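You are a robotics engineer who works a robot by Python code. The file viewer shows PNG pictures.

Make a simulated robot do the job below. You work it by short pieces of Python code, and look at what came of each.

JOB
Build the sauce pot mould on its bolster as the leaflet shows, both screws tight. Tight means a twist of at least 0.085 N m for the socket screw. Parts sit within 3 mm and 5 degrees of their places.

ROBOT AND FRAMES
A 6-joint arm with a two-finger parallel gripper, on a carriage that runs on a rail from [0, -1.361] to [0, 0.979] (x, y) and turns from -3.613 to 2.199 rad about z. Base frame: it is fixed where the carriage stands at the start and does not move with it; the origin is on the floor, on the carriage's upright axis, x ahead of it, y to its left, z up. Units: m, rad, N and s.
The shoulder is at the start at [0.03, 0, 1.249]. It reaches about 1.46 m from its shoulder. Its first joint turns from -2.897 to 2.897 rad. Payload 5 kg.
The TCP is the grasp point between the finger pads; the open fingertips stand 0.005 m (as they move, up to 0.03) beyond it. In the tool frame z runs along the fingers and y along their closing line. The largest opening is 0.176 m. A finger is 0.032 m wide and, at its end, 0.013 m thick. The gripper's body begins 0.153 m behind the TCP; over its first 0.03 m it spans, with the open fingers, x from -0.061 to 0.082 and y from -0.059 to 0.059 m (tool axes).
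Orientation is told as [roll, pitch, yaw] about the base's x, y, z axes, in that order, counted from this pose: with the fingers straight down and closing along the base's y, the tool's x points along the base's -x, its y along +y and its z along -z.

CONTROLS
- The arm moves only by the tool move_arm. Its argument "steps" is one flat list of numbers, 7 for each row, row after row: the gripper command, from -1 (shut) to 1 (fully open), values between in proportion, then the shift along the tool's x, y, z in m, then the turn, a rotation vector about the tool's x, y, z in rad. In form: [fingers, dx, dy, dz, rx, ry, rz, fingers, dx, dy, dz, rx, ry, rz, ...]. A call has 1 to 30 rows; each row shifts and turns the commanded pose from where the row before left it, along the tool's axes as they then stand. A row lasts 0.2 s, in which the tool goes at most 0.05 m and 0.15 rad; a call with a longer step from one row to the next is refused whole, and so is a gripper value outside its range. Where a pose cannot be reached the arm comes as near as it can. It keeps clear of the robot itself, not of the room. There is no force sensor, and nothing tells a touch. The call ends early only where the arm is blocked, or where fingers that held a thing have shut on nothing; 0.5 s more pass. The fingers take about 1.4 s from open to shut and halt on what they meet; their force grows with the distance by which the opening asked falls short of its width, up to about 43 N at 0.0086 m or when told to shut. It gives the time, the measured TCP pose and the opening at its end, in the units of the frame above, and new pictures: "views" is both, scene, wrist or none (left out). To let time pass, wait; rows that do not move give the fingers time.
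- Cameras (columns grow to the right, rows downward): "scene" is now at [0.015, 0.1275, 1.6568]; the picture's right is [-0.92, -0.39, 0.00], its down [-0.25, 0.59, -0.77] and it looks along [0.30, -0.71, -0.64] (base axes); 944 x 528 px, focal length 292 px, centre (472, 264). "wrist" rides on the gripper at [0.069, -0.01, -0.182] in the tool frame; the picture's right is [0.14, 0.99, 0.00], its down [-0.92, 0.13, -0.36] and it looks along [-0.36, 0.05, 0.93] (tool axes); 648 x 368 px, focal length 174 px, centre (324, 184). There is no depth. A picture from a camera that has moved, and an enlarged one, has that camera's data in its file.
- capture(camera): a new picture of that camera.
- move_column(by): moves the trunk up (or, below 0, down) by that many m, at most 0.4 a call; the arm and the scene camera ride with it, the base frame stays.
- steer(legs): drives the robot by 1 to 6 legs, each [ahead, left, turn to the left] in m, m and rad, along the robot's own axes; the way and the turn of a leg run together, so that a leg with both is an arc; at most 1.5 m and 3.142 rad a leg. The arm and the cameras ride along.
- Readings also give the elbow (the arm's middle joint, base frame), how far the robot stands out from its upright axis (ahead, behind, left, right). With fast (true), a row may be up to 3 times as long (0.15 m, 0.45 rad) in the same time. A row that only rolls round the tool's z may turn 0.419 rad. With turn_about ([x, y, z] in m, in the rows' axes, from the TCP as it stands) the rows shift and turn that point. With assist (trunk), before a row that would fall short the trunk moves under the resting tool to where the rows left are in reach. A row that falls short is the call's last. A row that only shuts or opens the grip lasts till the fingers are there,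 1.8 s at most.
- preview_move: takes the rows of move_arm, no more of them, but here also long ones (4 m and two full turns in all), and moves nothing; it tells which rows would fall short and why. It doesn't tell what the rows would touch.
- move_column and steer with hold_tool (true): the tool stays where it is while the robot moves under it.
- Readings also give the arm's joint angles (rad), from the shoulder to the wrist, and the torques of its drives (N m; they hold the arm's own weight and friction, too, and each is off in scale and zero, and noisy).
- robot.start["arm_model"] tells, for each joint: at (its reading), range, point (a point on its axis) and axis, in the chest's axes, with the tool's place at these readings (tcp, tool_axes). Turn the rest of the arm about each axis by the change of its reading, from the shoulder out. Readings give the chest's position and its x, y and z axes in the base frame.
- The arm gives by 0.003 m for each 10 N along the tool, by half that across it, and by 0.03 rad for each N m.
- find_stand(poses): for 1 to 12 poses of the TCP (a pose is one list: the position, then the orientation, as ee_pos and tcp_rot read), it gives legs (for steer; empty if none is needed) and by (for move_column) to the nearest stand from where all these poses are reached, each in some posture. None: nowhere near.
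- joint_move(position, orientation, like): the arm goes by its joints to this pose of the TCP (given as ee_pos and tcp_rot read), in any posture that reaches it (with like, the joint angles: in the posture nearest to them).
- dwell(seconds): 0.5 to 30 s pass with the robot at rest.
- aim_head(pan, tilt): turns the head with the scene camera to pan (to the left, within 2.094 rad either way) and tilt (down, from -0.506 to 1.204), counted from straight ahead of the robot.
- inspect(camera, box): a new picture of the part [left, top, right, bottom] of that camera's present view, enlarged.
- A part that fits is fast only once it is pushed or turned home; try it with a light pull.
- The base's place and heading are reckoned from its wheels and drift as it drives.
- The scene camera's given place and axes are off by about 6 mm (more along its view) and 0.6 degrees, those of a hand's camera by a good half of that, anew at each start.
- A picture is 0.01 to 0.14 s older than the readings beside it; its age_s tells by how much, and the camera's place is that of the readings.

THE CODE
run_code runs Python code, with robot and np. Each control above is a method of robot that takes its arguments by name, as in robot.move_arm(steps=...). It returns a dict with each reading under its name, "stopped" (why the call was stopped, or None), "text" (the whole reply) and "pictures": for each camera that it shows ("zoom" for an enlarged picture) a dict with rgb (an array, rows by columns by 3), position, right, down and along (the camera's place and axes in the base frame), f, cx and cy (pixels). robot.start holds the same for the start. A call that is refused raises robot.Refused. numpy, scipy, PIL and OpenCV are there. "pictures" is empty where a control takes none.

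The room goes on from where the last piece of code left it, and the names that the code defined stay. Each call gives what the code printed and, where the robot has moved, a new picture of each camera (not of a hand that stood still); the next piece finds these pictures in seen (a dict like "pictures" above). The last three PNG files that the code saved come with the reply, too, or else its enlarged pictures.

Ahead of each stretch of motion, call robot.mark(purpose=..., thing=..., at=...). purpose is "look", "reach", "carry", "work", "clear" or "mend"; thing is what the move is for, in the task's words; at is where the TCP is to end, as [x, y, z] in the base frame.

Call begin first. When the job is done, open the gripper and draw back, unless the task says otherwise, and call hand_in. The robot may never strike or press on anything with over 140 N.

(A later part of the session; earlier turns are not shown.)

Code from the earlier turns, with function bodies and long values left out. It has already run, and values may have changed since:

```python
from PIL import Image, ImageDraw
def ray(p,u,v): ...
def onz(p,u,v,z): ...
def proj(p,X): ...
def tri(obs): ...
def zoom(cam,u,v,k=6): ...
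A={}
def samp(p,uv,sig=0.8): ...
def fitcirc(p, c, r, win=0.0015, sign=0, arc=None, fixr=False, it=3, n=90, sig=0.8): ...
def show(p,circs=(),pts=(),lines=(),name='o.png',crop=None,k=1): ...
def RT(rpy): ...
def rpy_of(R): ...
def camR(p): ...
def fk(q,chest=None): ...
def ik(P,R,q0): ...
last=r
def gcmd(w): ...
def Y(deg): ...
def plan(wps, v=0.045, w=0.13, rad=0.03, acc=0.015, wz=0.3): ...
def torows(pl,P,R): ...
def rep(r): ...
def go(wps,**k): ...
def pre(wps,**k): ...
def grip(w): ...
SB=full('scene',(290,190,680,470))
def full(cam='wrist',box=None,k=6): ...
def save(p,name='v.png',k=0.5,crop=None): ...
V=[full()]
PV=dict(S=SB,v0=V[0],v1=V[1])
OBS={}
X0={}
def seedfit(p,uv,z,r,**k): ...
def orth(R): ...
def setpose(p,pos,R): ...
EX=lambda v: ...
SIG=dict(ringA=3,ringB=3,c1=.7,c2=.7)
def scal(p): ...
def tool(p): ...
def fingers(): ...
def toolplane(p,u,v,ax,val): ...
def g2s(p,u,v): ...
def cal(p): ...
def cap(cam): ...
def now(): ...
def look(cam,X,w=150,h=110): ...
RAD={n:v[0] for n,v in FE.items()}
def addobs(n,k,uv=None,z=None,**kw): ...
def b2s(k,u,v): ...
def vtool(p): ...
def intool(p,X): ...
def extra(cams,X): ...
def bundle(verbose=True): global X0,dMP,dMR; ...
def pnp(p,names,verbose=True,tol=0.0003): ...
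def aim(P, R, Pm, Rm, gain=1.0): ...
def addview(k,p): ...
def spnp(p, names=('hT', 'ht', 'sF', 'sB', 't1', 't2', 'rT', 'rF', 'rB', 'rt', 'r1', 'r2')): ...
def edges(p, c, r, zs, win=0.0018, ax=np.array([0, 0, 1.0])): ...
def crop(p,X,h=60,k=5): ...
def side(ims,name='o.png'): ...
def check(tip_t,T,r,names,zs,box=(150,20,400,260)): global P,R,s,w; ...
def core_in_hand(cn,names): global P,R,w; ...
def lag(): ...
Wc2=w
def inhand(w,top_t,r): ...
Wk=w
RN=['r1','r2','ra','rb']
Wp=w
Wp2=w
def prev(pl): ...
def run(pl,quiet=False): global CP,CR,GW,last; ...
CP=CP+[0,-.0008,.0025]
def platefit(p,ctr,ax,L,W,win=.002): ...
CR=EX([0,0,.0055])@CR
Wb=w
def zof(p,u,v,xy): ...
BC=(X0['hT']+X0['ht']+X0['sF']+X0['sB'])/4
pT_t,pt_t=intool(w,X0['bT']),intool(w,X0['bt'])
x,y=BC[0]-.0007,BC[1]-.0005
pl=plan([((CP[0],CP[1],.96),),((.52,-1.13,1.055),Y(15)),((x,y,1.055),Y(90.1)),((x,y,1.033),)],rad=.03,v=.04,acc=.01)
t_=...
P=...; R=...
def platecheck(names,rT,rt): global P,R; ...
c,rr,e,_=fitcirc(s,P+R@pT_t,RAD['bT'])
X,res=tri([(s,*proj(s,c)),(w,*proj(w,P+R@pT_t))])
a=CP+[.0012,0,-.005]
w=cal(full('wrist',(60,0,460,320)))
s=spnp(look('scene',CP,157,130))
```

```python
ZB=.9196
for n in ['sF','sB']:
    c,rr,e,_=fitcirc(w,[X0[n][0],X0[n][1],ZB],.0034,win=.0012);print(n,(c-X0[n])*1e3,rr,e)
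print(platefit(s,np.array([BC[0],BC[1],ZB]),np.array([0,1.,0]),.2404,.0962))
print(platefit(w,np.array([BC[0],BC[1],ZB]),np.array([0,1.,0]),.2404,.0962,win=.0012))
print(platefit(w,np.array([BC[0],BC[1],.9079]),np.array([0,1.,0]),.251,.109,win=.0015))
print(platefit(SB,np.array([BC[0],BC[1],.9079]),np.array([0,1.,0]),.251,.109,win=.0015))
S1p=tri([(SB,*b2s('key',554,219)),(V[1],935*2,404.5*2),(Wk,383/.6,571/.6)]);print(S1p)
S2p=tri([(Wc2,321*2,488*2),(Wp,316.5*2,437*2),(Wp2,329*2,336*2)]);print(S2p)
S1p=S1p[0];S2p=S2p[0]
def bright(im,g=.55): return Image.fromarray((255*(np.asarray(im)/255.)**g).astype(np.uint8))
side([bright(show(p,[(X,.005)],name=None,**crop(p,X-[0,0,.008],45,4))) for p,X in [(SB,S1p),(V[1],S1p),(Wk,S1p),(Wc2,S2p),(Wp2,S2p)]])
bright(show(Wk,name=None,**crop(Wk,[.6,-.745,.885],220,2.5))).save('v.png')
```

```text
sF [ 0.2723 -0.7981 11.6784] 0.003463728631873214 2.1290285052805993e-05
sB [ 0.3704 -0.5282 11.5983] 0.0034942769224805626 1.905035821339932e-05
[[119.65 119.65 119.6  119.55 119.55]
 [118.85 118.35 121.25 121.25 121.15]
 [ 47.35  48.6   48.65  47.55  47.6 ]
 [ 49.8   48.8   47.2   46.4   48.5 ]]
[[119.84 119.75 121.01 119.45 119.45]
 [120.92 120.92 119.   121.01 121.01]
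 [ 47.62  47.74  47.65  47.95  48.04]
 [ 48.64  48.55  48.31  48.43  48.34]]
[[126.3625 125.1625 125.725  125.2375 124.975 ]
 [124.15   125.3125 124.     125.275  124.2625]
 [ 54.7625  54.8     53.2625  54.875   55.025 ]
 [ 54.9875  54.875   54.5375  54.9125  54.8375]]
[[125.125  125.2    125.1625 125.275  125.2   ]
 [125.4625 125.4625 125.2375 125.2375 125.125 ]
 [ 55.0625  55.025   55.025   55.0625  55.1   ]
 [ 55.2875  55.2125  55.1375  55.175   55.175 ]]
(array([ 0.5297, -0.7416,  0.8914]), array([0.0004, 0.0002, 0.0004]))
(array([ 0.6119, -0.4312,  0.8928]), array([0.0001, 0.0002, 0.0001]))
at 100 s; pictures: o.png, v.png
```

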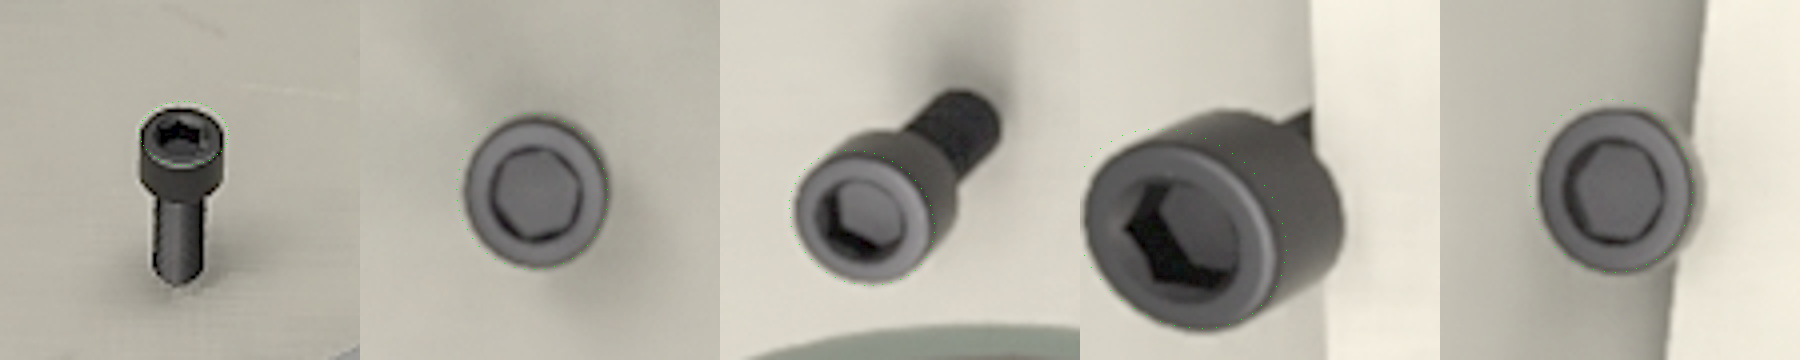

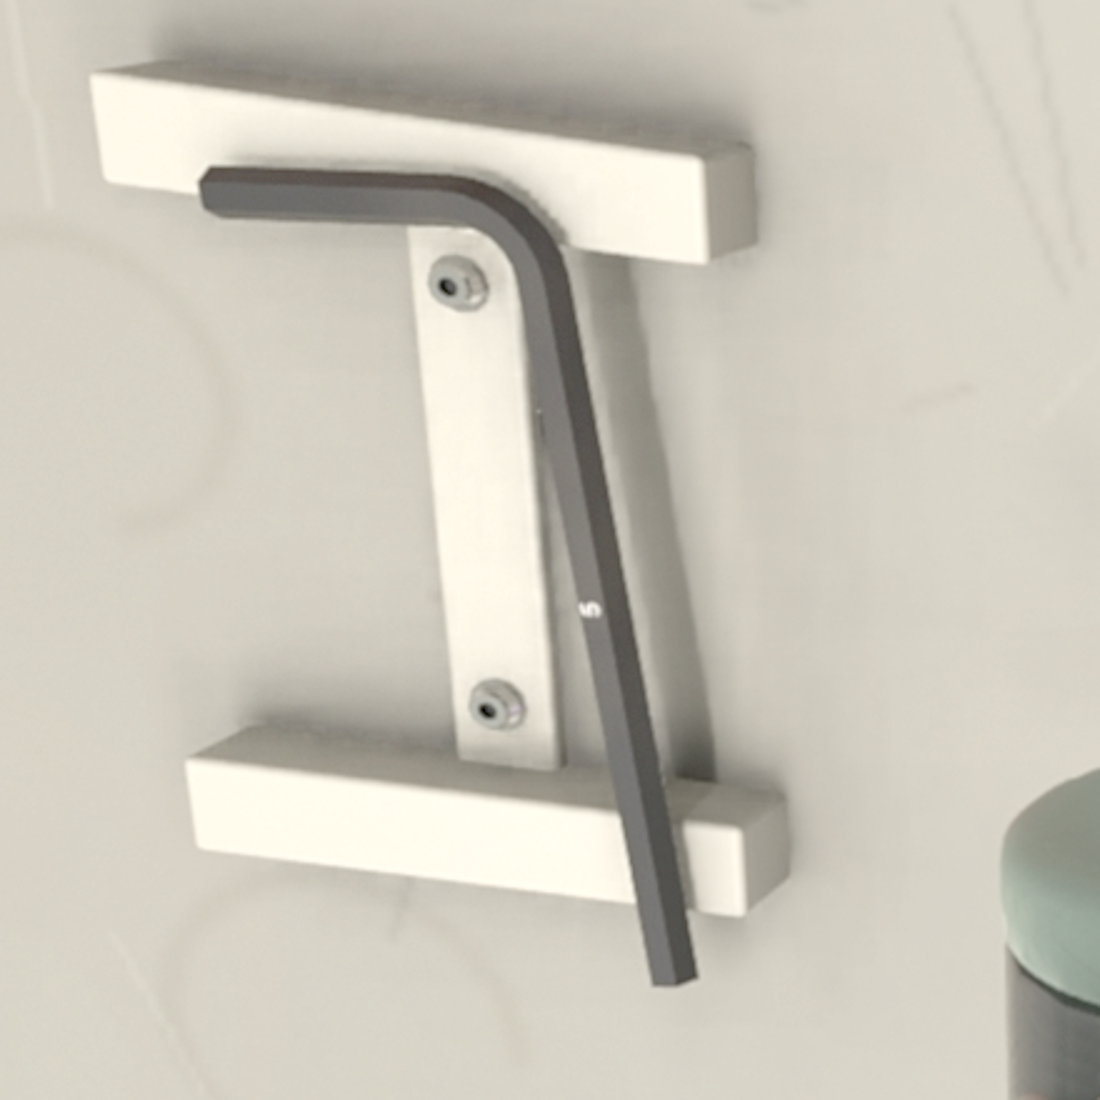

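```python
robot.mark(purpose='work',thing='blue plate',at=[BC[0],BC[1],0.929])
a=CP+[-.0004,.0009,-.0002]
run([((CP+a)/2,CR,0),(a,CR,0)])
w=cal(full('wrist',(60,0,460,320)));P,R=pnp(w,['rT','rt','rF','rB']+RN)
for n in ['sF','sB']:
    c,rr,e,_=fitcirc(w,[X0[n][0],X0[n][1],ZB],.0034,win=.0012);print(n,(c-X0[n])*1e3,rr,e)
```

```text
t 100.9 cmd [ 0.4252 -0.83    0.9288] ee-cmd mm [-0.6 -1.  -0.5] rot err [-0.003  0.002  0.001] w 0.096 stop None 
   q [0.489, 0.29, 0.0, 2.464, -0.009, 0.386, -2.056] tq [-1.78, -33.5, 5.2, -11.02, -1.09, 0.41, 0.2] chest 1.0719
pnp {'rT': 0.5, 'rF': 0.5, 'rB': 0.2, 'r1': 0.0} d [ 1.1  0.  -0.6 -0.8  0.7  1.5] | tool-cmd [-0.41 -0.95 -1.17] [-5.5  2.1  0.8]
sF [-0.2769 -0.1194 11.6784] 0.003456878420799196 2.1357822558925113e-05
sB [-0.2781  0.2028 11.5983] 0.003494302409114965 1.9824917769607157e-05
at 101 s; pictures: scene, wrist, 1243_zoom.png, 1244_zoom.png, 1245_zoom.png
```

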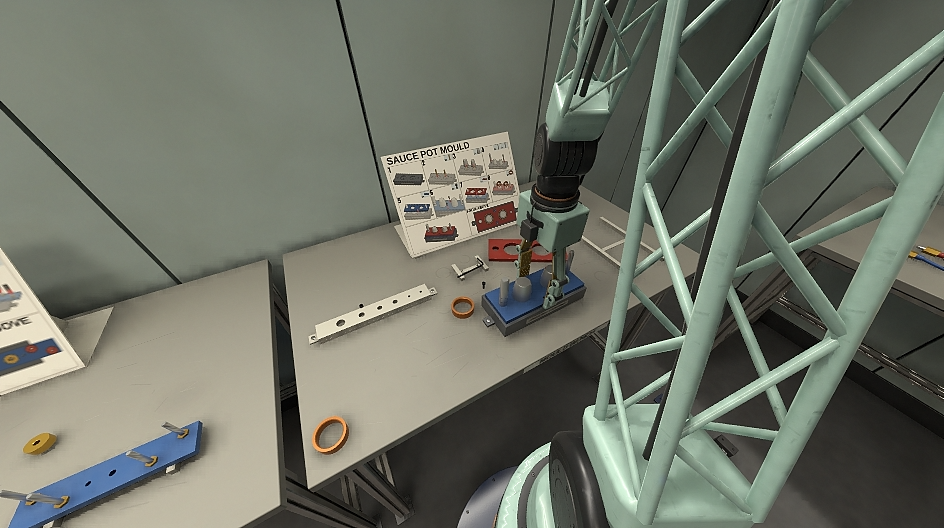

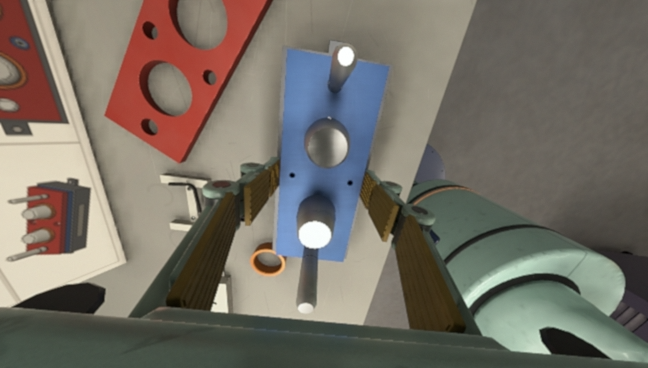

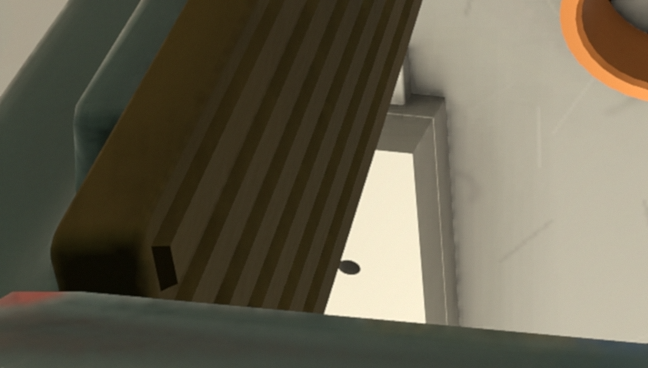

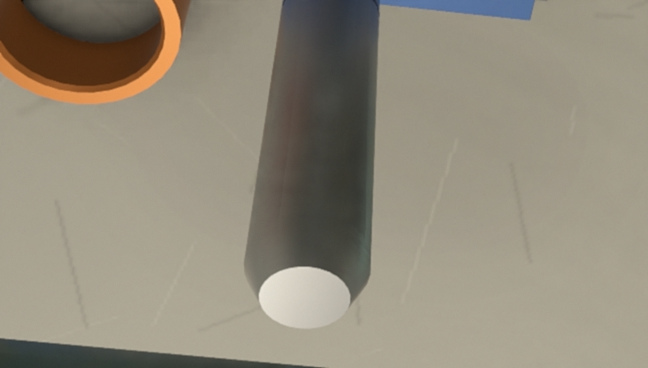

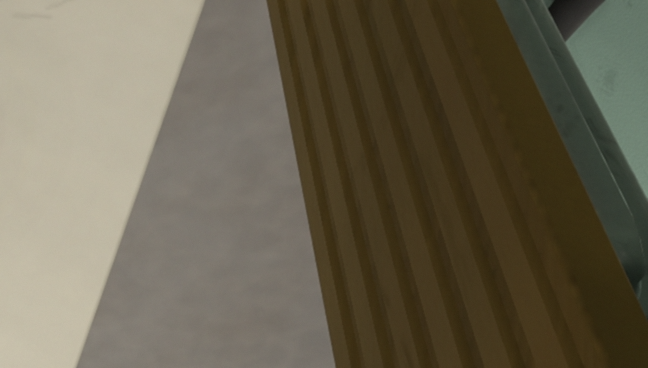

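```python
robot.mark(purpose='clear',thing='blue plate',at=[CP[0],CP[1],1.03])
grip(.108)
Wpl=cal(full('wrist',(60,0,460,330)));pnp(Wpl,['rT','rt','rF','rB']+RN)
robot.mark(purpose='reach',thing='socket screw',at=[S1p[0],S1p[1],0.904])
go([((CP[0],CP[1],1.03),None,.10),((S1p[0],S1p[1],1.03),Y(125),.03),((S1p[0],S1p[1]+.0005,.922),Y(130),.022)],rad=.025)
w=cal(full('wrist',(100,0,600,320)));P,R=pnp(w,['rT','rt','rF','rB']+RN);save(w,k=.45)
s=spnp(look('scene',[.47,-.8,.94],190,130));save(s,'g.png',1.2)
```

```text
t 101.7 cmd [ 0.4252 -0.83    0.9288] ee-cmd mm [-0.6 -1.  -0.6] rot err [-0.004  0.    -0.003] w 0.1075 stop None 
   q [0.489, 0.29, 0.0, 2.466, -0.009, 0.384, -2.051] tq [0.16, -31.21, 5.51, -8.66, -0.61, 0.06, -0.22] chest 1.0719
pnp {'rT': 0.4, 'rF': 0.4, 'rB': 0.2, 'r1': 0.1, 'r2': 0.1} d [ 0.8 -0.1 -0.6 -1.2  0.4  0.8] | tool-cmd [-0.58 -1.03 -1.2 ] [-6.2  1.4 -2.5]
t 104.8 cmd [ 0.5297 -0.7411  0.922 ] ee-cmd mm [ 1.  -1.5 -0.3] rot err [-0.002 -0.001 -0.004] w 0.023 stop None 
   q [0.239, 0.367, 0.0, 2.337, -0.007, 0.438, -2.501] tq [1.08, -35.9, 5.1, -9.56, -0.65, 0.13, 0.07] chest 1.072
pnp {'rT': 0.5, 'rF': 0.4, 'r1': 0.1, 'r2': 0.1, 'ra': 0.2, 'rb': 0.1} d [ 1.6  1.8 -1.2 -1.7  0.3 -0.2] | tool-cmd [ 1.76 -0.95 -1.61] [-7.2 -1.4 -4.7]
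scene shift [ 0.89 -0.68] 2
at 105 s; pictures: scene, wrist, v.png, g.png
```

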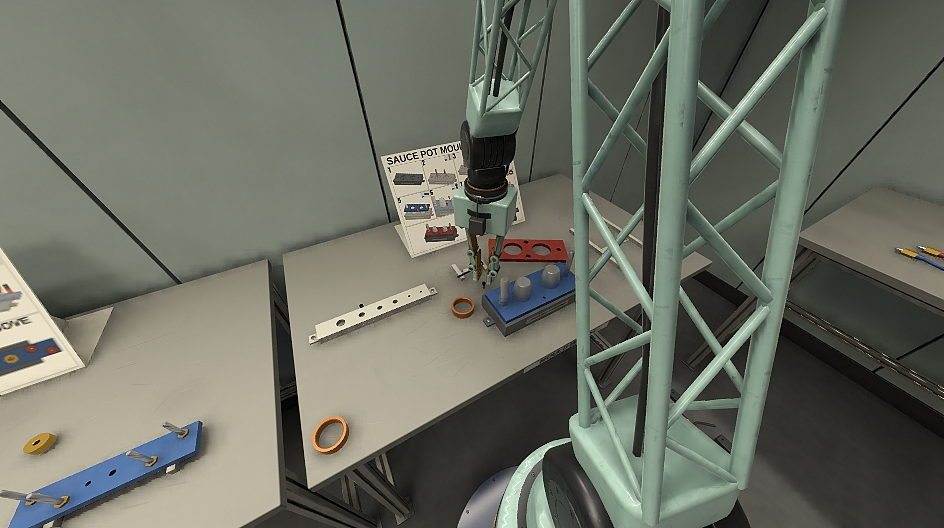

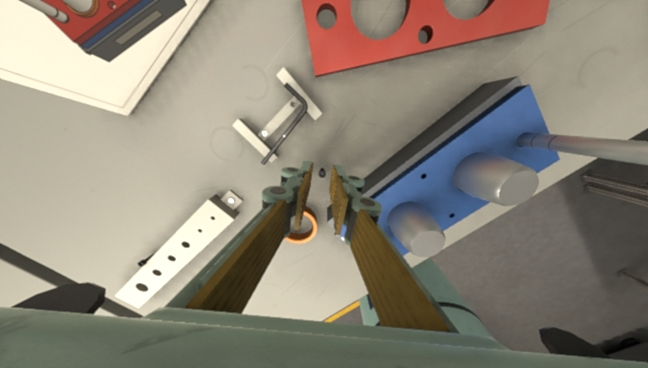

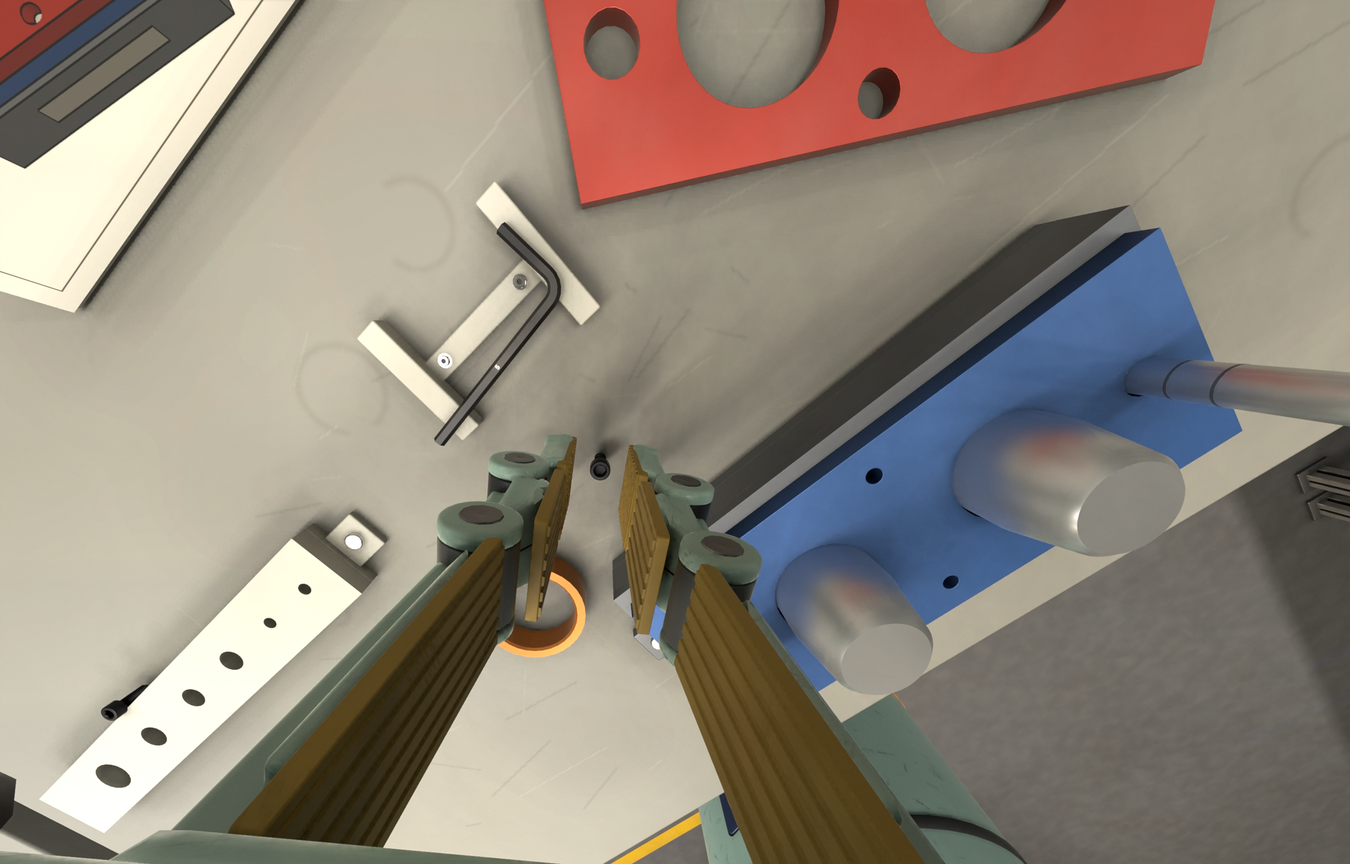

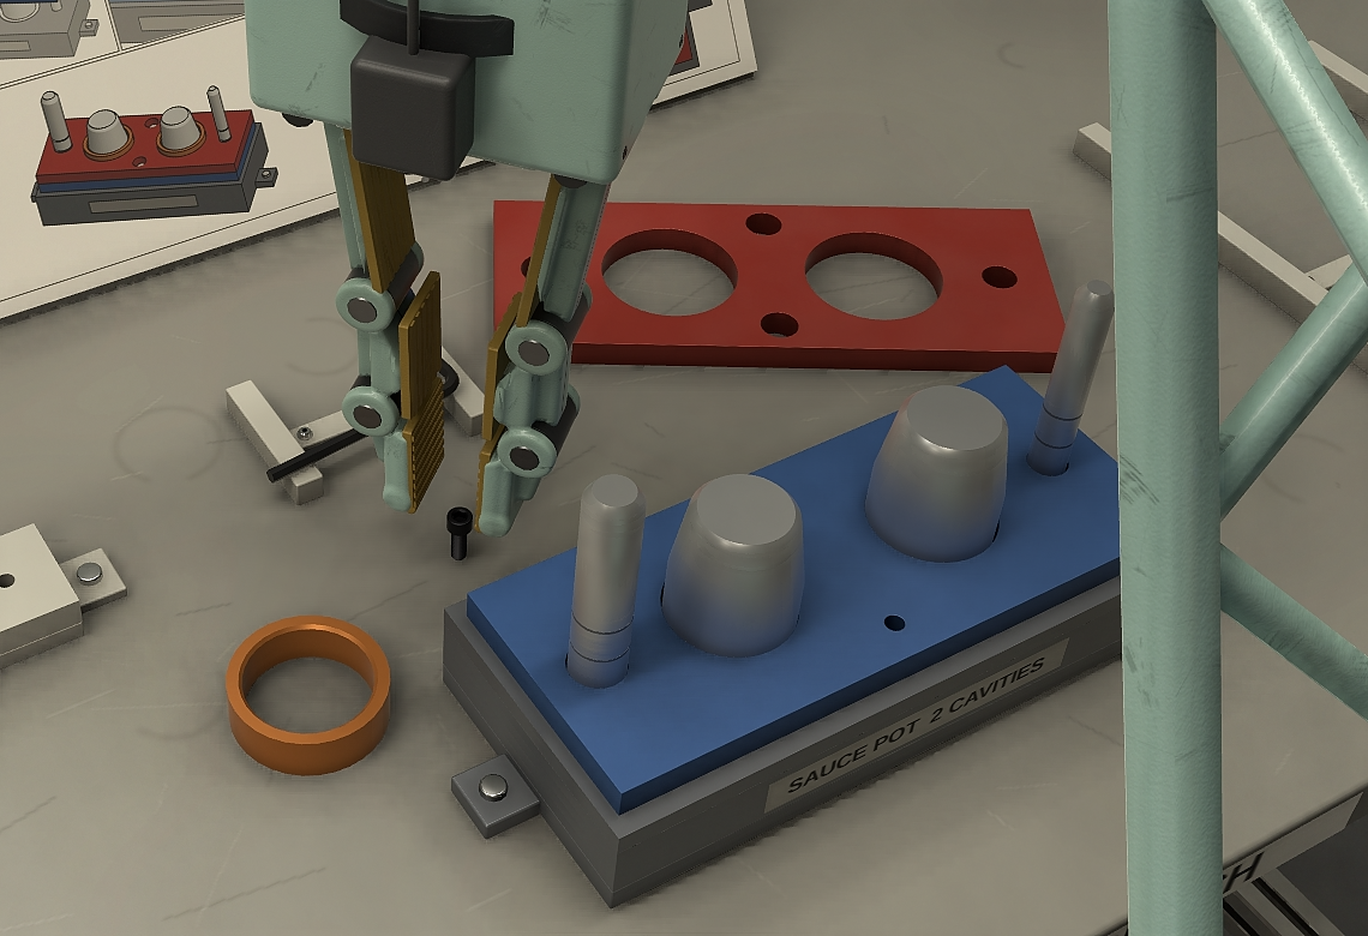

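```python
Ws1=w;Ss1=s
RN2=['rT','rt','rF','rB']+RN
spnp(s,RN2)
for n,c,r_ in [('k1',np.r_[X0['t1'][:2],.9675],.01605),('k2',np.r_[X0['t2'][:2],.9675],.01605),('qT',np.r_[X0['hT'][:2],1.0022],RAD['pT']),('qt',np.r_[X0['ht'][:2],1.0022],RAD['pt']),('pF',np.r_[X0['sF'][:2],ZB],.00345),('pB',np.r_[X0['sB'][:2],ZB],.00345)]:
    ob=[];t=''
    for k,p in [('wpl',Wpl),('ws1',Ws1),('ss1',Ss1)]:
        if (n,k) in [('qT','ws1'),('qt','ws1'),('pB','ss1')]: continue
        cc,rr,e,_=fitcirc(p,c,r_,win=.0015);ob.append((p,*proj(p,cc)));t+=' %s r%.2f e%.2f'%(k,rr*1e3,e*1e3);OBS[n,k]=proj(p,cc)
    X0[n],res=tri(ob);RAD[n]=r_;print(n,X0[n],res*1e3,t);SIG[n]=.5
for n in ['rF','rB','rt']:
    OBS[n,'ss1']=proj(s,fitcirc(s,X0[n],RAD[n])[0])
PV['ss1']=s;addview('wpl',Wpl);addview('ws1',Ws1);addview('wb',Wb);addview('wp',Wp)
bundle(2)
```

```text
scene shift [ 0.89 -0.68] 2
k1 [ 0.4249 -0.7868  0.9668] [0.1691 0.0168 0.1673]  wpl r16.07 e0.04 ws1 r15.88 e0.05 ss1 r16.05 e0.08
k2 [ 0.4252 -0.8746  0.9668] [0.1704 0.1395 0.1561]  wpl r15.94 e0.03 ws1 r15.85 e0.05 ss1 r16.05 e0.10
qT [ 0.4247 -0.7323  1.0028] [0.2296 0.2296]  wpl r7.06 e0.03 ss1 r7.03 e0.08
qt [ 0.4244 -0.9287  1.0033] [0.0271 0.0271]  wpl r4.09 e0.01 ss1 r4.03 e0.12
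pF [ 0.3909 -0.8303  0.9194] [0.121  0.0755 0.0841]  wpl r3.46 e0.03 ws1 r3.39 e0.04 ss1 r3.44 e0.06
pB [ 0.4588 -0.8306  0.9196] [0.0004 0.0004]  wpl r3.49 e0.02 ws1 r3.43 e0.03
cost 43.22888017950257 mount [-0.831   3.1509 -3.1491 -0.4519  1.1635 -4.7826] sd [0.3628 0.1811 2.9537 0.7858 0.6955 1.0249]
S [ 7.82 -4.78 -6.01  4.62 -7.86 -1.7 ]
v0 [-0.4  -0.3  -0.7  -1.74  0.56 -0.1 ]
v1 [-1.25 -0.82  0.38  0.02  1.61 -0.16]
v2 [ 0.48 -0.32 -0.02 -0.77 -0.25  0.05]
v3 [-0.03  0.26  1.17  2.75 -1.76  0.34]
vg [-0.35  0.2   0.61  0.43  0.67 -0.1 ]
vc [ 1.63  0.   -1.12 -0.29  0.06 -0.54]
ss1 [ 7.17 -4.45 -6.85  4.37 -8.55 -1.16]
wpl [ 0.18 -0.01 -0.06 -0.4  -0.06  0.54]
ws1 [ 0.76  1.38 -0.86  0.28  0.46 -0.27]
wb [-0.13 -0.24  0.79  0.4  -0.05 -0.8 ]
wp [-0.73  0.26 -0.08  0.42 -0.06  0.91]
[-0.1 -0.2  0.6 -0.8  0.1 -0.3 -0.1  2.6 -0.4  2. ]
hT [ 0.4247 -0.7328  0.9102] [('S', 0.1), ('v0', 0.1), ('v1', 0.2), ('v3', 0.1)]
ht [ 0.4245 -0.9287  0.9102] [('S', 0.1), ('v0', 0.1), ('v3', 0.1)]
sF [ 0.3906 -0.8307  0.9101] [('S', 0.0), ('v0', 0.1), ('v1', 0.1)]
sB [ 0.4586 -0.8307  0.9102] [('S', 0.1), ('v0', 0.1), ('v1', 0.1)]
t1 [ 0.4247 -0.7867  0.902 ] [('S', 0.1), ('v1', 0.1), ('v3', 0.1)]
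t2 [ 0.4246 -0.8747  0.902 ] [('S', 0.1), ('v0', 0.0)]
r2 [ 0.5847 -0.5808  0.8903] [('S', 0.1), ('v1', 0.1), ('v2', 0.1), ('vg', 0.1), ('vc', 0.0), ('wpl', 0.1), ('ws1', 0.0), ('wp', 0.1)]
tubeB [ 0.5846 -0.5109  0.9464] [('S', 0.2), ('v1', 0.0), ('v2', 0.1)]
c1 [ 0.4679 -0.5637  0.9371] [('S', 0.3), ('v0', 0.3), ('v1', 0.3), ('v2', 0.1), ('v3', 0.7), ('vg', 0.4), ('vc', 0.3)]
c2 [ 0.5024 -0.4393  0.9371] [('S', 0.2), ('v0', 0.3), ('vc', 0.3)]
rT [ 0.6469 -0.8546  0.8822] [('S', 0.1), ('v0', 0.1), ('v1', 0.0), ('v3', 0.4), ('wpl', 0.2), ('ws1', 0.1)]
rt [ 0.546  -1.0226  0.8821] [('S', 0.0), ('v0', 0.2), ('v3', 0.1), ('ss1', 0.1), ('wb', 0.1)]
rF [ 0.5673 -0.9211  0.8821] [('S', 0.2), ('v1', 0.0), ('v3', 0.2), ('ss1', 0.0), ('wpl', 0.1), ('ws1', 0.1)]
rB [ 0.6256 -0.9562  0.8822] [('S', 0.0), ('v1', 0.1), ('v3', 0.1), ('ss1', 0.1), ('wpl', 0.0)]
bT [ 0.6361 -1.2807  0.8963] [('S', 0.1), ('v0', 0.0), ('wb', 0.0)]
bt [ 0.4654 -1.1845  0.8963] [('S', 0.1), ('v0', 0.0), ('wb', 0.1)]
b1 [ 0.5674 -1.203   0.8963] [('S', 0.1), ('v0', 0.0), ('wb', 0.0)]
b2 [ 0.5341 -1.2622  0.8963] [('S', 0.0), ('v0', 0.1), ('wb', 0.0)]
kL1 [ 0.5576 -0.7404  1.0192] [('S', 0.3), ('v1', 0.2)]
kR1 [ 0.4989 -0.6819  1.0195] [('S', 0.6), ('v1', 0.1)]
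kL2 [ 0.5584 -0.741   1.0705] [('S', 0.4), ('v1', 0.3)]
kR2 [ 0.4985 -0.6811  1.0703] [('S', 1.2), ('v1', 0.5)]
r1 [ 0.5847 -0.5489  0.8903] [('S', 0.1), ('v2', 0.1), ('vg', 0.1), ('vc', 0.1), ('wpl', 0.1), ('ws1', 0.1), ('wp', 0.1)]
tubeA [ 0.5847 -0.4709  0.9464] [('S', 0.0), ('v2', 0.1), ('vg', 0.1)]
pT [ 0.5847 -0.3759  1.0034] [('S', 0.3), ('v2', 0.3), ('wp', 0.2)]
pt [ 0.5846 -0.4258  1.0032] [('S', 0.2), ('v2', 0.2), ('vg', 0.3), ('wp', 0.3)]
rb [ 0.5847 -0.5109  0.8904] [('ws1', 0.0), ('wp', 0.0)]
ra [ 0.5848 -0.4709  0.8904] [('ws1', 0.1), ('wp', 0.1)]
k1 [ 0.4243 -0.7871  0.9689] [('ss1', 0.2), ('wpl', 0.1), ('ws1', 0.1)]
k2 [ 0.4246 -0.8748  0.9688] [('ss1', 0.2), ('wpl', 0.2), ('ws1', 0.2)]
qT [ 0.4242 -0.7326  1.0048] [('ss1', 0.0), ('wpl', 0.0)]
qt [ 0.4239 -0.9289  1.0049] [('ss1', 0.1), ('wpl', 0.0)]
pF [ 0.3903 -0.8305  0.9216] [('ss1', 0.0), ('wpl', 0.1), ('ws1', 0.1)]
pB [ 0.4583 -0.8308  0.9218] [('wpl', 0.0), ('ws1', 0.0)]
at 105 s; pictures: none, as the robot has not moved
```

```python
ZB=.9217;ZT=.871
pnp(Wk,['ht','rT','rF','sF','sB']);pnp(Wp2,RN+['pT']);pnp(Wc2,RN+['pt','c2'])
fingers()
X,res=tri([(Ws1,576/.45,438/.45),(Ss1,443/1.2,461/1.2)]);print('tip',intool(Ws1,X),res)
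def headfit(p,c,win=.0012):
    # outline of the head's top, on the side away from the camera
    az=np.degrees(np.arctan2(*(np.array(c)-p['position'])[[1,0]]))
    return fitcirc(p,c,.0049,win=win,sign=1,arc=[(az-95,az+95)])
def screwpos(ps,c):
    for it in range(2):
        ob=[];t=''
        for p in ps:
            cc,rr,e,_=headfit(p,c);ob.append((p,*proj(p,cc)));t+=' r%.2f e%.2f'%(rr*1e3,e*1e3)
        c,res=tri(ob)
    print(c,res*1e3,t);return c
S1p=screwpos([Ws1,V[1],Wk,SB,Ss1],S1p+[-.0006,-.0004,.0028])
S2p=screwpos([Wc2,Wp,Wp2,Ws1],S2p+[-.0006,-.0008,.0022])
P,R=vtool(Ws1);print(P-CP,intool(Ws1,S1p))
side([bright(show(p,[(X,.0049),(X-[0,0,.0059],.0049),(X-[0,0,.0235],.0025)],name=None,**crop(p,X-[0,0,.01],40,6))) for p,X in [(SB,S1p),(Ws1,S1p),(Wk,S1p)]])
```

```text
pnp {'ht': 0.6, 'rT': 0.5, 'rF': 0.2, 'sF': 0.3, 'sB': 0.4} d [ 1.1 -1.   0.6 -0.8  2.2  0.7] | tool-cmd [-0.01  0.34 -1.03] [-0.8  3.2 -0.5]
pnp {'r1': 0.1, 'ra': 0.3, 'rb': 0.1, 'pT': 0.2} d [-0.8  0.2 -0.6  0.1  1.2 -0.8] | tool-cmd [ 0.35 -0.01 -0.58] [-3.4  1.6  0. ]
pnp {'r1': 0.1, 'r2': 0.3, 'ra': 0.2, 'rb': 0.1, 'pt': 0.1, 'c2': 0.3} d [ 0.1  0.7  0.7  0.5  0.3 -1.7] | tool-cmd [ 0.82 -0.7  -0.44] [-1.5  5.5 -1.2]
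[ 0.0156 -0.0234  0.0177] [0.0003 0.0003]
[ 0.0165 -0.0243 -0.026 ] [0.0008 0.0008]
[ 0.017  -0.0415 -0.0248] [0.0001 0.0001]
[ 0.0171  0.0414 -0.0254] [0.0001 0.0001]
[ 0.017  -0.0426 -0.0761] [0.0001 0.0001]
[ 0.0172  0.0422 -0.076 ] [0.0002 0.0002]
tip [ 0.0152 -0.0121  0.019 ] [0.0001 0.0001]
[ 0.5291 -0.7418  0.8928] [0.0167 0.0929 0.1054 0.1388 0.1636]  r4.82 e0.02 r4.88 e0.02 r4.84 e0.03 r4.72 e0.07 r4.75 e0.06
[ 0.6107 -0.432   0.8959] [0.1718 0.052  0.1646 0.1366]  r4.82 e0.03 r4.87 e0.03 r4.86 e0.03 r4.72 e0.11
[ 0.0009 -0.001  -0.0012] [-0.0014  0.0009  0.028 ]
at 105 s; pictures: o.png
```

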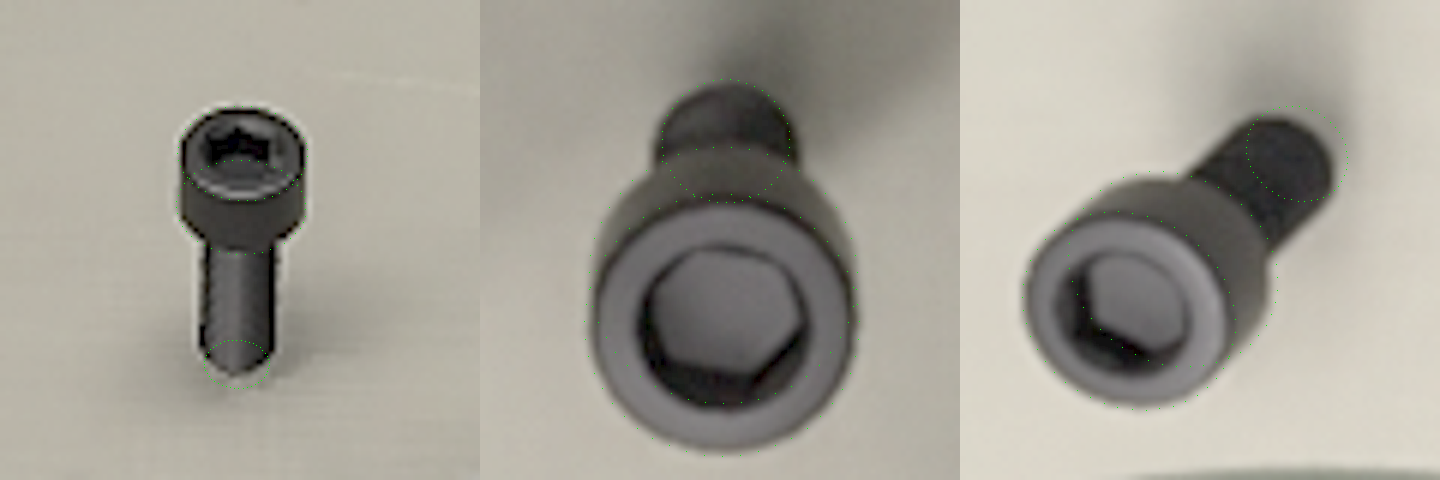

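```python
def scr(X): return [(X,.0049),(X-[0,0,.0059],.0049),(np.r_[X[:2],ZT],.0029)]
side([bright(show(p,scr(X),name=None,**crop(p,X-[0,0,.01],h,240/h))) for p,X,h in [(Ws1,S2p,70),(V[1],S2p,35),(Wc2,S2p,55),(Wp,S2p,35)]])
# screws on the leaflet
Image.fromarray(V[1]['rgb']).crop((180,1350,1000,1650)).resize((1640,600),Image.BICUBIC).save('v.png')
for p,X in [(A['key'],0)]:
    side([bright(Image.fromarray(A['key']['rgb']).crop((515,195,570,250)).resize((495,495),Image.BICUBIC)),bright(show(V[3],scr(S1p),name=None,**crop(V[3],S1p-[0,0,.01],40,6))),bright(show(Ss1,scr(S1p),name=None,**crop(Ss1,S1p-[0,0,.01],40,6)))],'g.png')
```

```text
at 105 s; pictures: o.png, v.png, g.png
```

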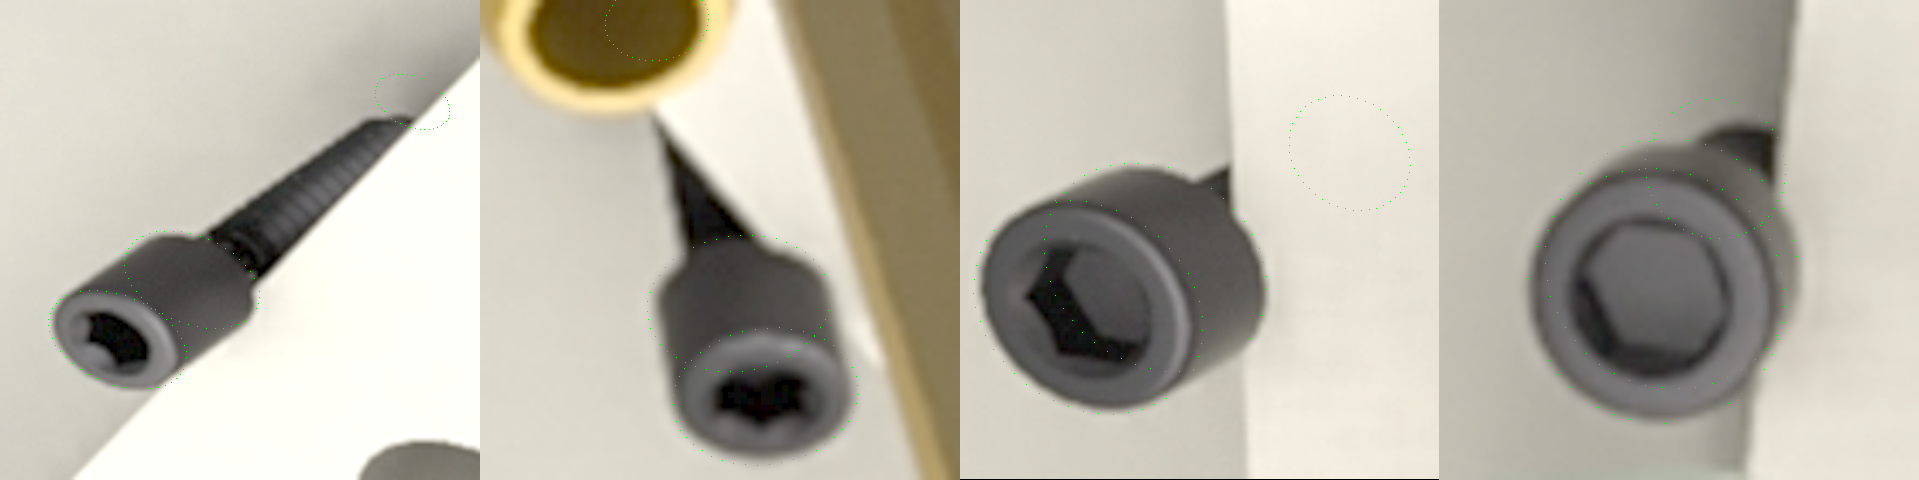

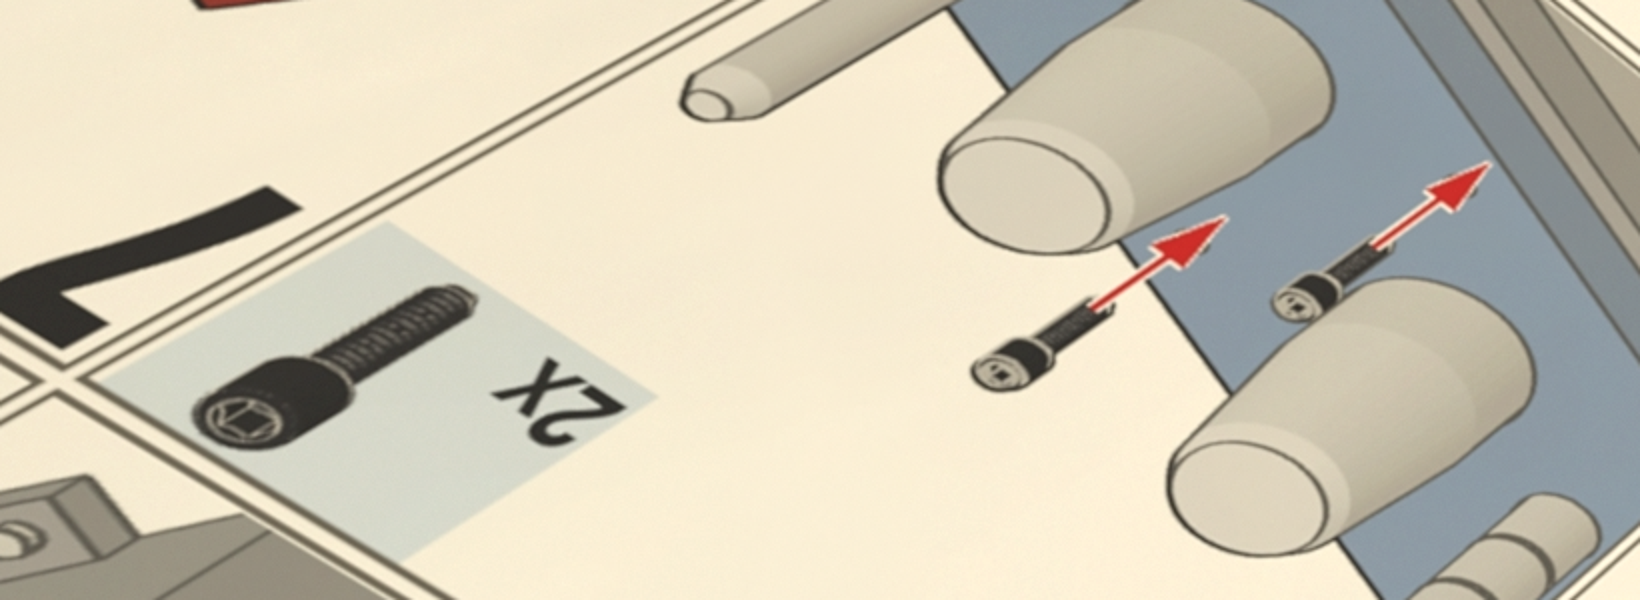

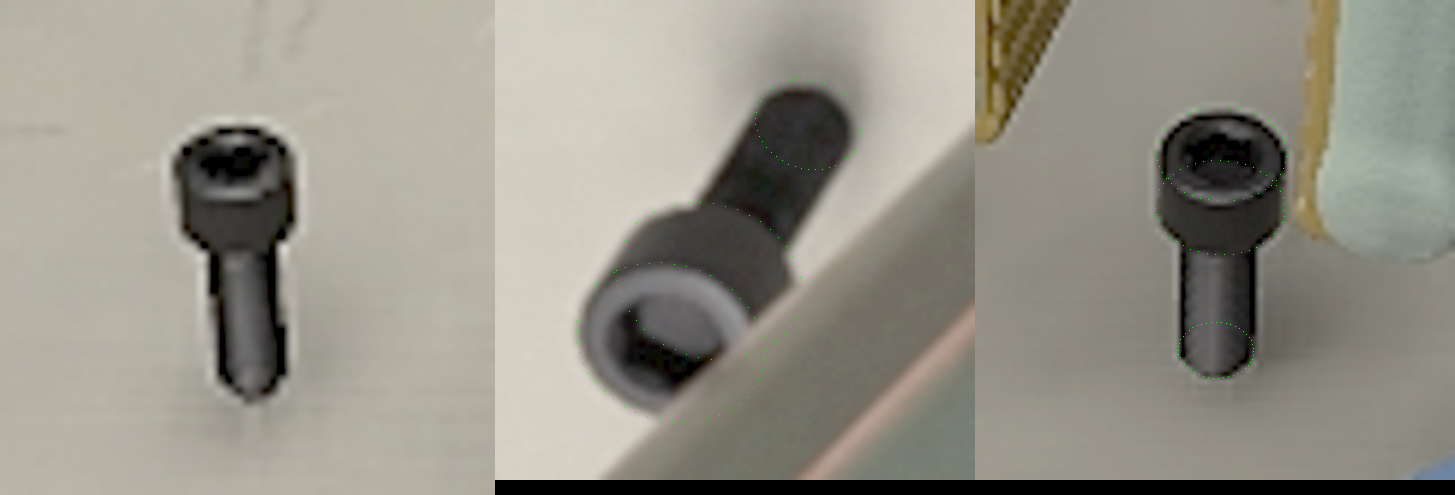

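```python
P,R=vtool(Ws1)
tg=np.r_[S1p[:2],.9045]
a=CP+(tg-P)
go([(a+[0,0,.008],None,.019),(a,None,.016)],v=.008,acc=.006)
LM=['rT','rt','rF','rB','k1','k2','qT','qt','pF','pB']+RN
w=cal(full('wrist',(100,0,600,320)));P,R=pnp(w,LM);print(intool(w,S1p));print(intool(w,headfit(w,S1p)[0]))
s=spnp(look('scene',[.55,-.85,.9],150,88),RN2)
side([bright(show(s,name=None,**crop(s,S1p,50,6))),bright(show(w,name=None,**crop(w,S1p,100,3)))])
```

```text
t 105.8 cmd [ 0.5281 -0.7408  0.9057] ee-cmd mm [ 0.4 -1.2 -0.7] rot err [-0.002 -0.001 -0.004] w 0.016 stop None 
   q [0.239, 0.391, 0.0, 2.351, -0.005, 0.398, -2.501] tq [-0.4, -38.15, 4.71, -9.12, -0.7, -0.05, -0.12] chest 1.0719
pnp {'rF': 0.3, 'k1': 0.1, 'k2': 0.1, 'pF': 0.1, 'pB': 0.0, 'r1': 0.1, 'r2': 0.1, 'ra': 0.0, 'rb': 0.1} d [-0.2  1.   1.2 -1.1 -1.5 -0.2] | tool-cmd [ 0.09 -0.76 -0.17] [-5.2 -2.1 -4.9]
[ 0.0006 -0.0005  0.0127]
[ 0.0006 -0.0005  0.0127]
scene shift [ 0.03 -0.31] 3
at 106 s; pictures: scene, wrist, o.png
```

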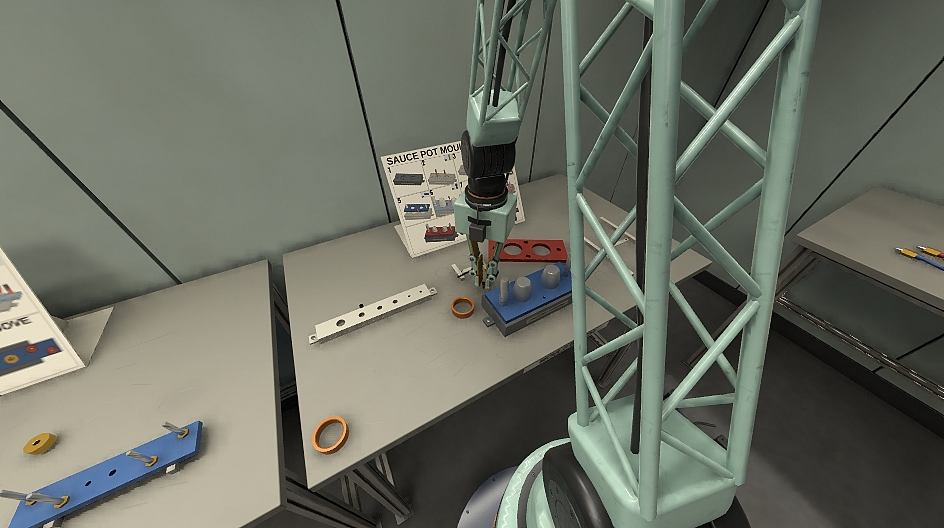

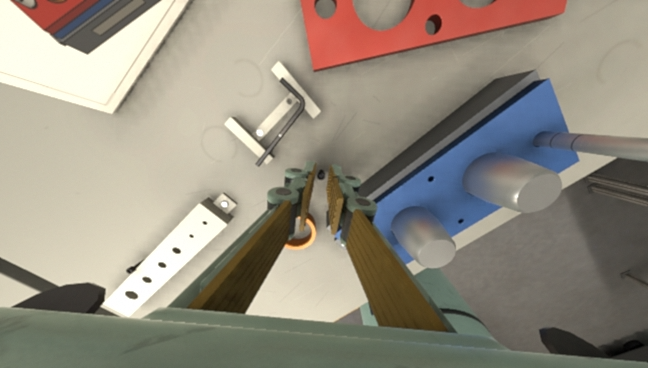

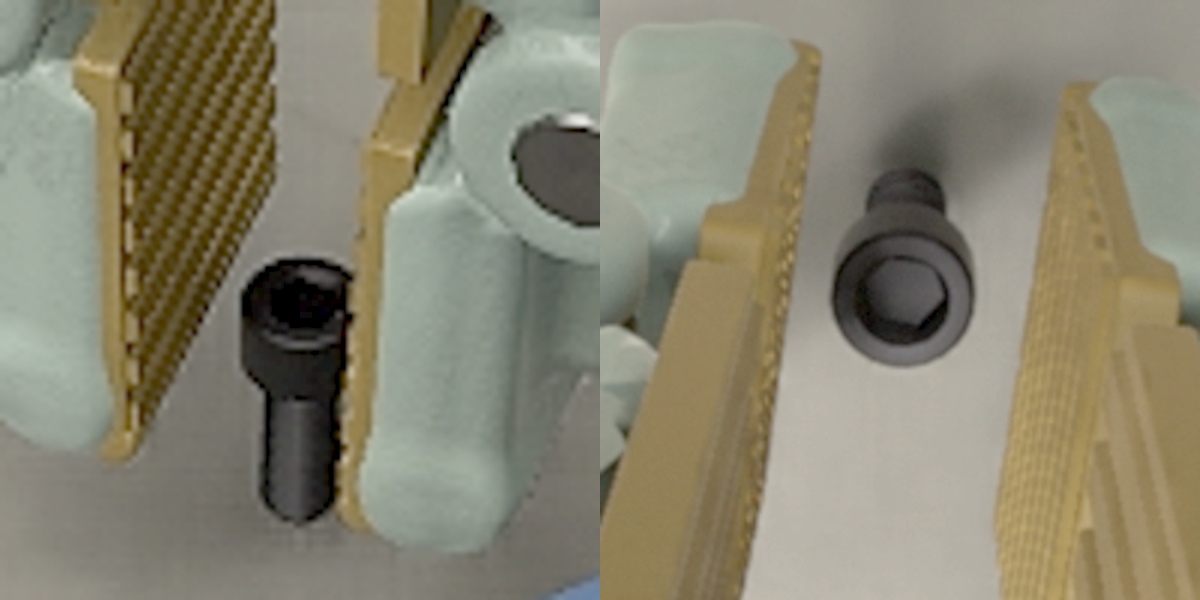

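```python
a=CP+np.r_[(S1p-P)[:2]*.8,-.0008]
run([(a,CR,.016),(a,CR,0)])
w=cal(full('wrist',(100,0,600,320)));P,R=pnp(w,LM);print(intool(w,S1p));head_t=intool(w,headfit(w,S1p)[0]);print(head_t)
s=spnp(look('scene',[.55,-.85,.9],150,88),RN2)
side([bright(show(s,name=None,**crop(s,S1p,50,6))),bright(show(w,name=None,**crop(w,S1p,100,3)))])
```

```text
t 106.4 cmd [ 0.5288 -0.741   0.9049] ee-cmd mm [ 0.3 -0.  -1.3] rot err [-0.002 -0.001 -0.004] w 0.0096 stop None 
   q [0.239, 0.394, 0.0, 2.349, -0.005, 0.398, -2.503] tq [-0.77, -37.95, 5.81, -9.91, -0.71, -0.16, -0.16] chest 1.0719
pnp {'rF': 0.4, 'k1': 0.1, 'k2': 0.1, 'pF': 0.2, 'pB': 0.1, 'r1': 0.0, 'r2': 0.1, 'ra': 0.1, 'rb': 0.1} d [-0.3  0.9  0.3 -1.8 -2.1 -0.4] | tool-cmd [ 0.28 -1.14 -0.95] [-5.  -1.3 -4.8]
[-0.0003 -0.0002  0.0111]
[-0.0005  0.      0.0111]
scene shift [-0.17 -0.15] 3
at 106 s; pictures: scene, wrist, o.png
```

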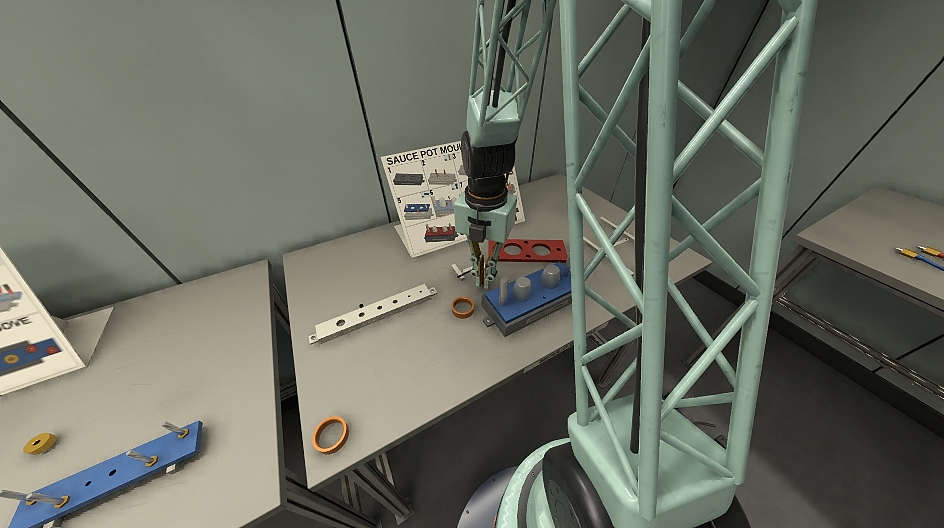

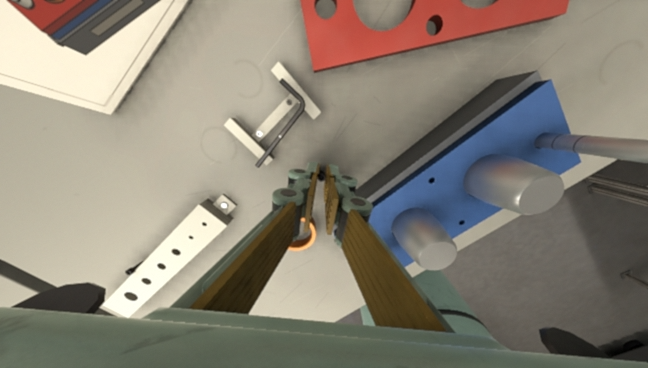

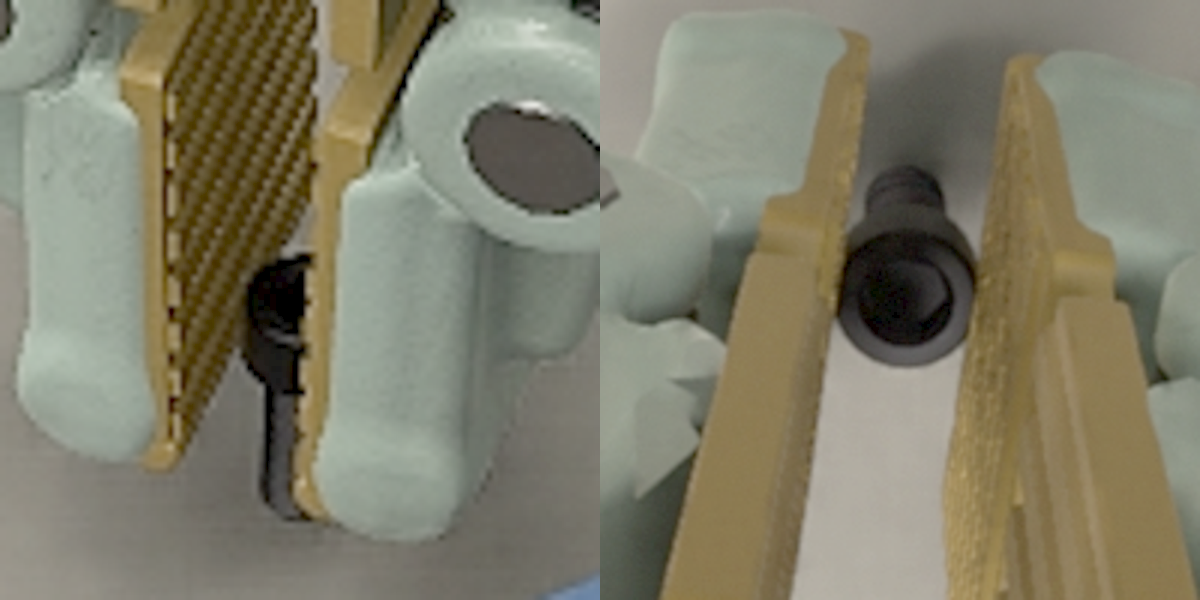

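```python
T=X0['pF']
robot.mark(purpose='carry',thing='socket screw',at=[T[0],T[1],0.943])
stip_t=head_t+R.T@np.array([0,0,-.022]);stip_t[1]=0;print(stip_t)
a=T+[0,0,.002]-Y(130)@stip_t-np.array([-.0003,-.001,-.0009])
go([((CP[0],CP[1],1.02),),((a[0],a[1],1.025),),(a,)],rad=.025)
def scheck(T,box=(60,0,600,320),scene=True):
    global w,s,P,R
    w=cal(full('wrist',box));P,R=pnp(w,LM)
    c=headfit(w,P+R@head_t)[0];print('head in tool',intool(w,c)*1e3,'head-T',(c-T)*1e3,'tip-T',(P+R@stip_t-T)*1e3)
    ims=[bright(show(w,[(T,.00345)],name=None,**crop(w,T,75,4)))]
    if scene:
        s=spnp(look('scene',[.44,-.85,.94],157,130),RN2+['k1','k2','qT'])
        ims.append(bright(show(s,[(T,.00345)],name=None,**crop(s,T+[0,0,.008],50,6))))
    side(ims)
scheck(T)
```

```text
[-0.0006  0.      0.0331]
t 109.0 cmd [ 0.391  -0.8299  0.9576] ee-cmd mm [-0.8 -0.1 -1.3] rot err [-0.002 -0.001 -0.004] w 0.0096 stop None 
   q [0.529, 0.209, 0.0, 2.498, -0.005, 0.435, -2.791] tq [0.16, -27.72, 5.59, -10.8, -0.86, 0.21, 0.04] chest 1.0719
pnp {'k1': 0.2, 'k2': 0.5, 'qT': 0.3, 'qt': 0.2, 'pF': 0.9, 'pB': 0.2, 'r1': 0.1, 'r2': 0.2, 'ra': 0.1, 'rb': 0.1} d [-1.4 -0.2  0.9 -0.8  0.8 -0.2] | tool-cmd [-1.25 -0.49 -0.54] [-4.7  0.3 -4.3]
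head in tool [-0.4826  0.016  11.083 ] head-T [-0.8862  0.3551 24.3633] tip-T [-0.9586  0.3553  2.3633]
scene shift [-0.22  0.31] 6
at 109 s; pictures: scene, wrist, o.png
```

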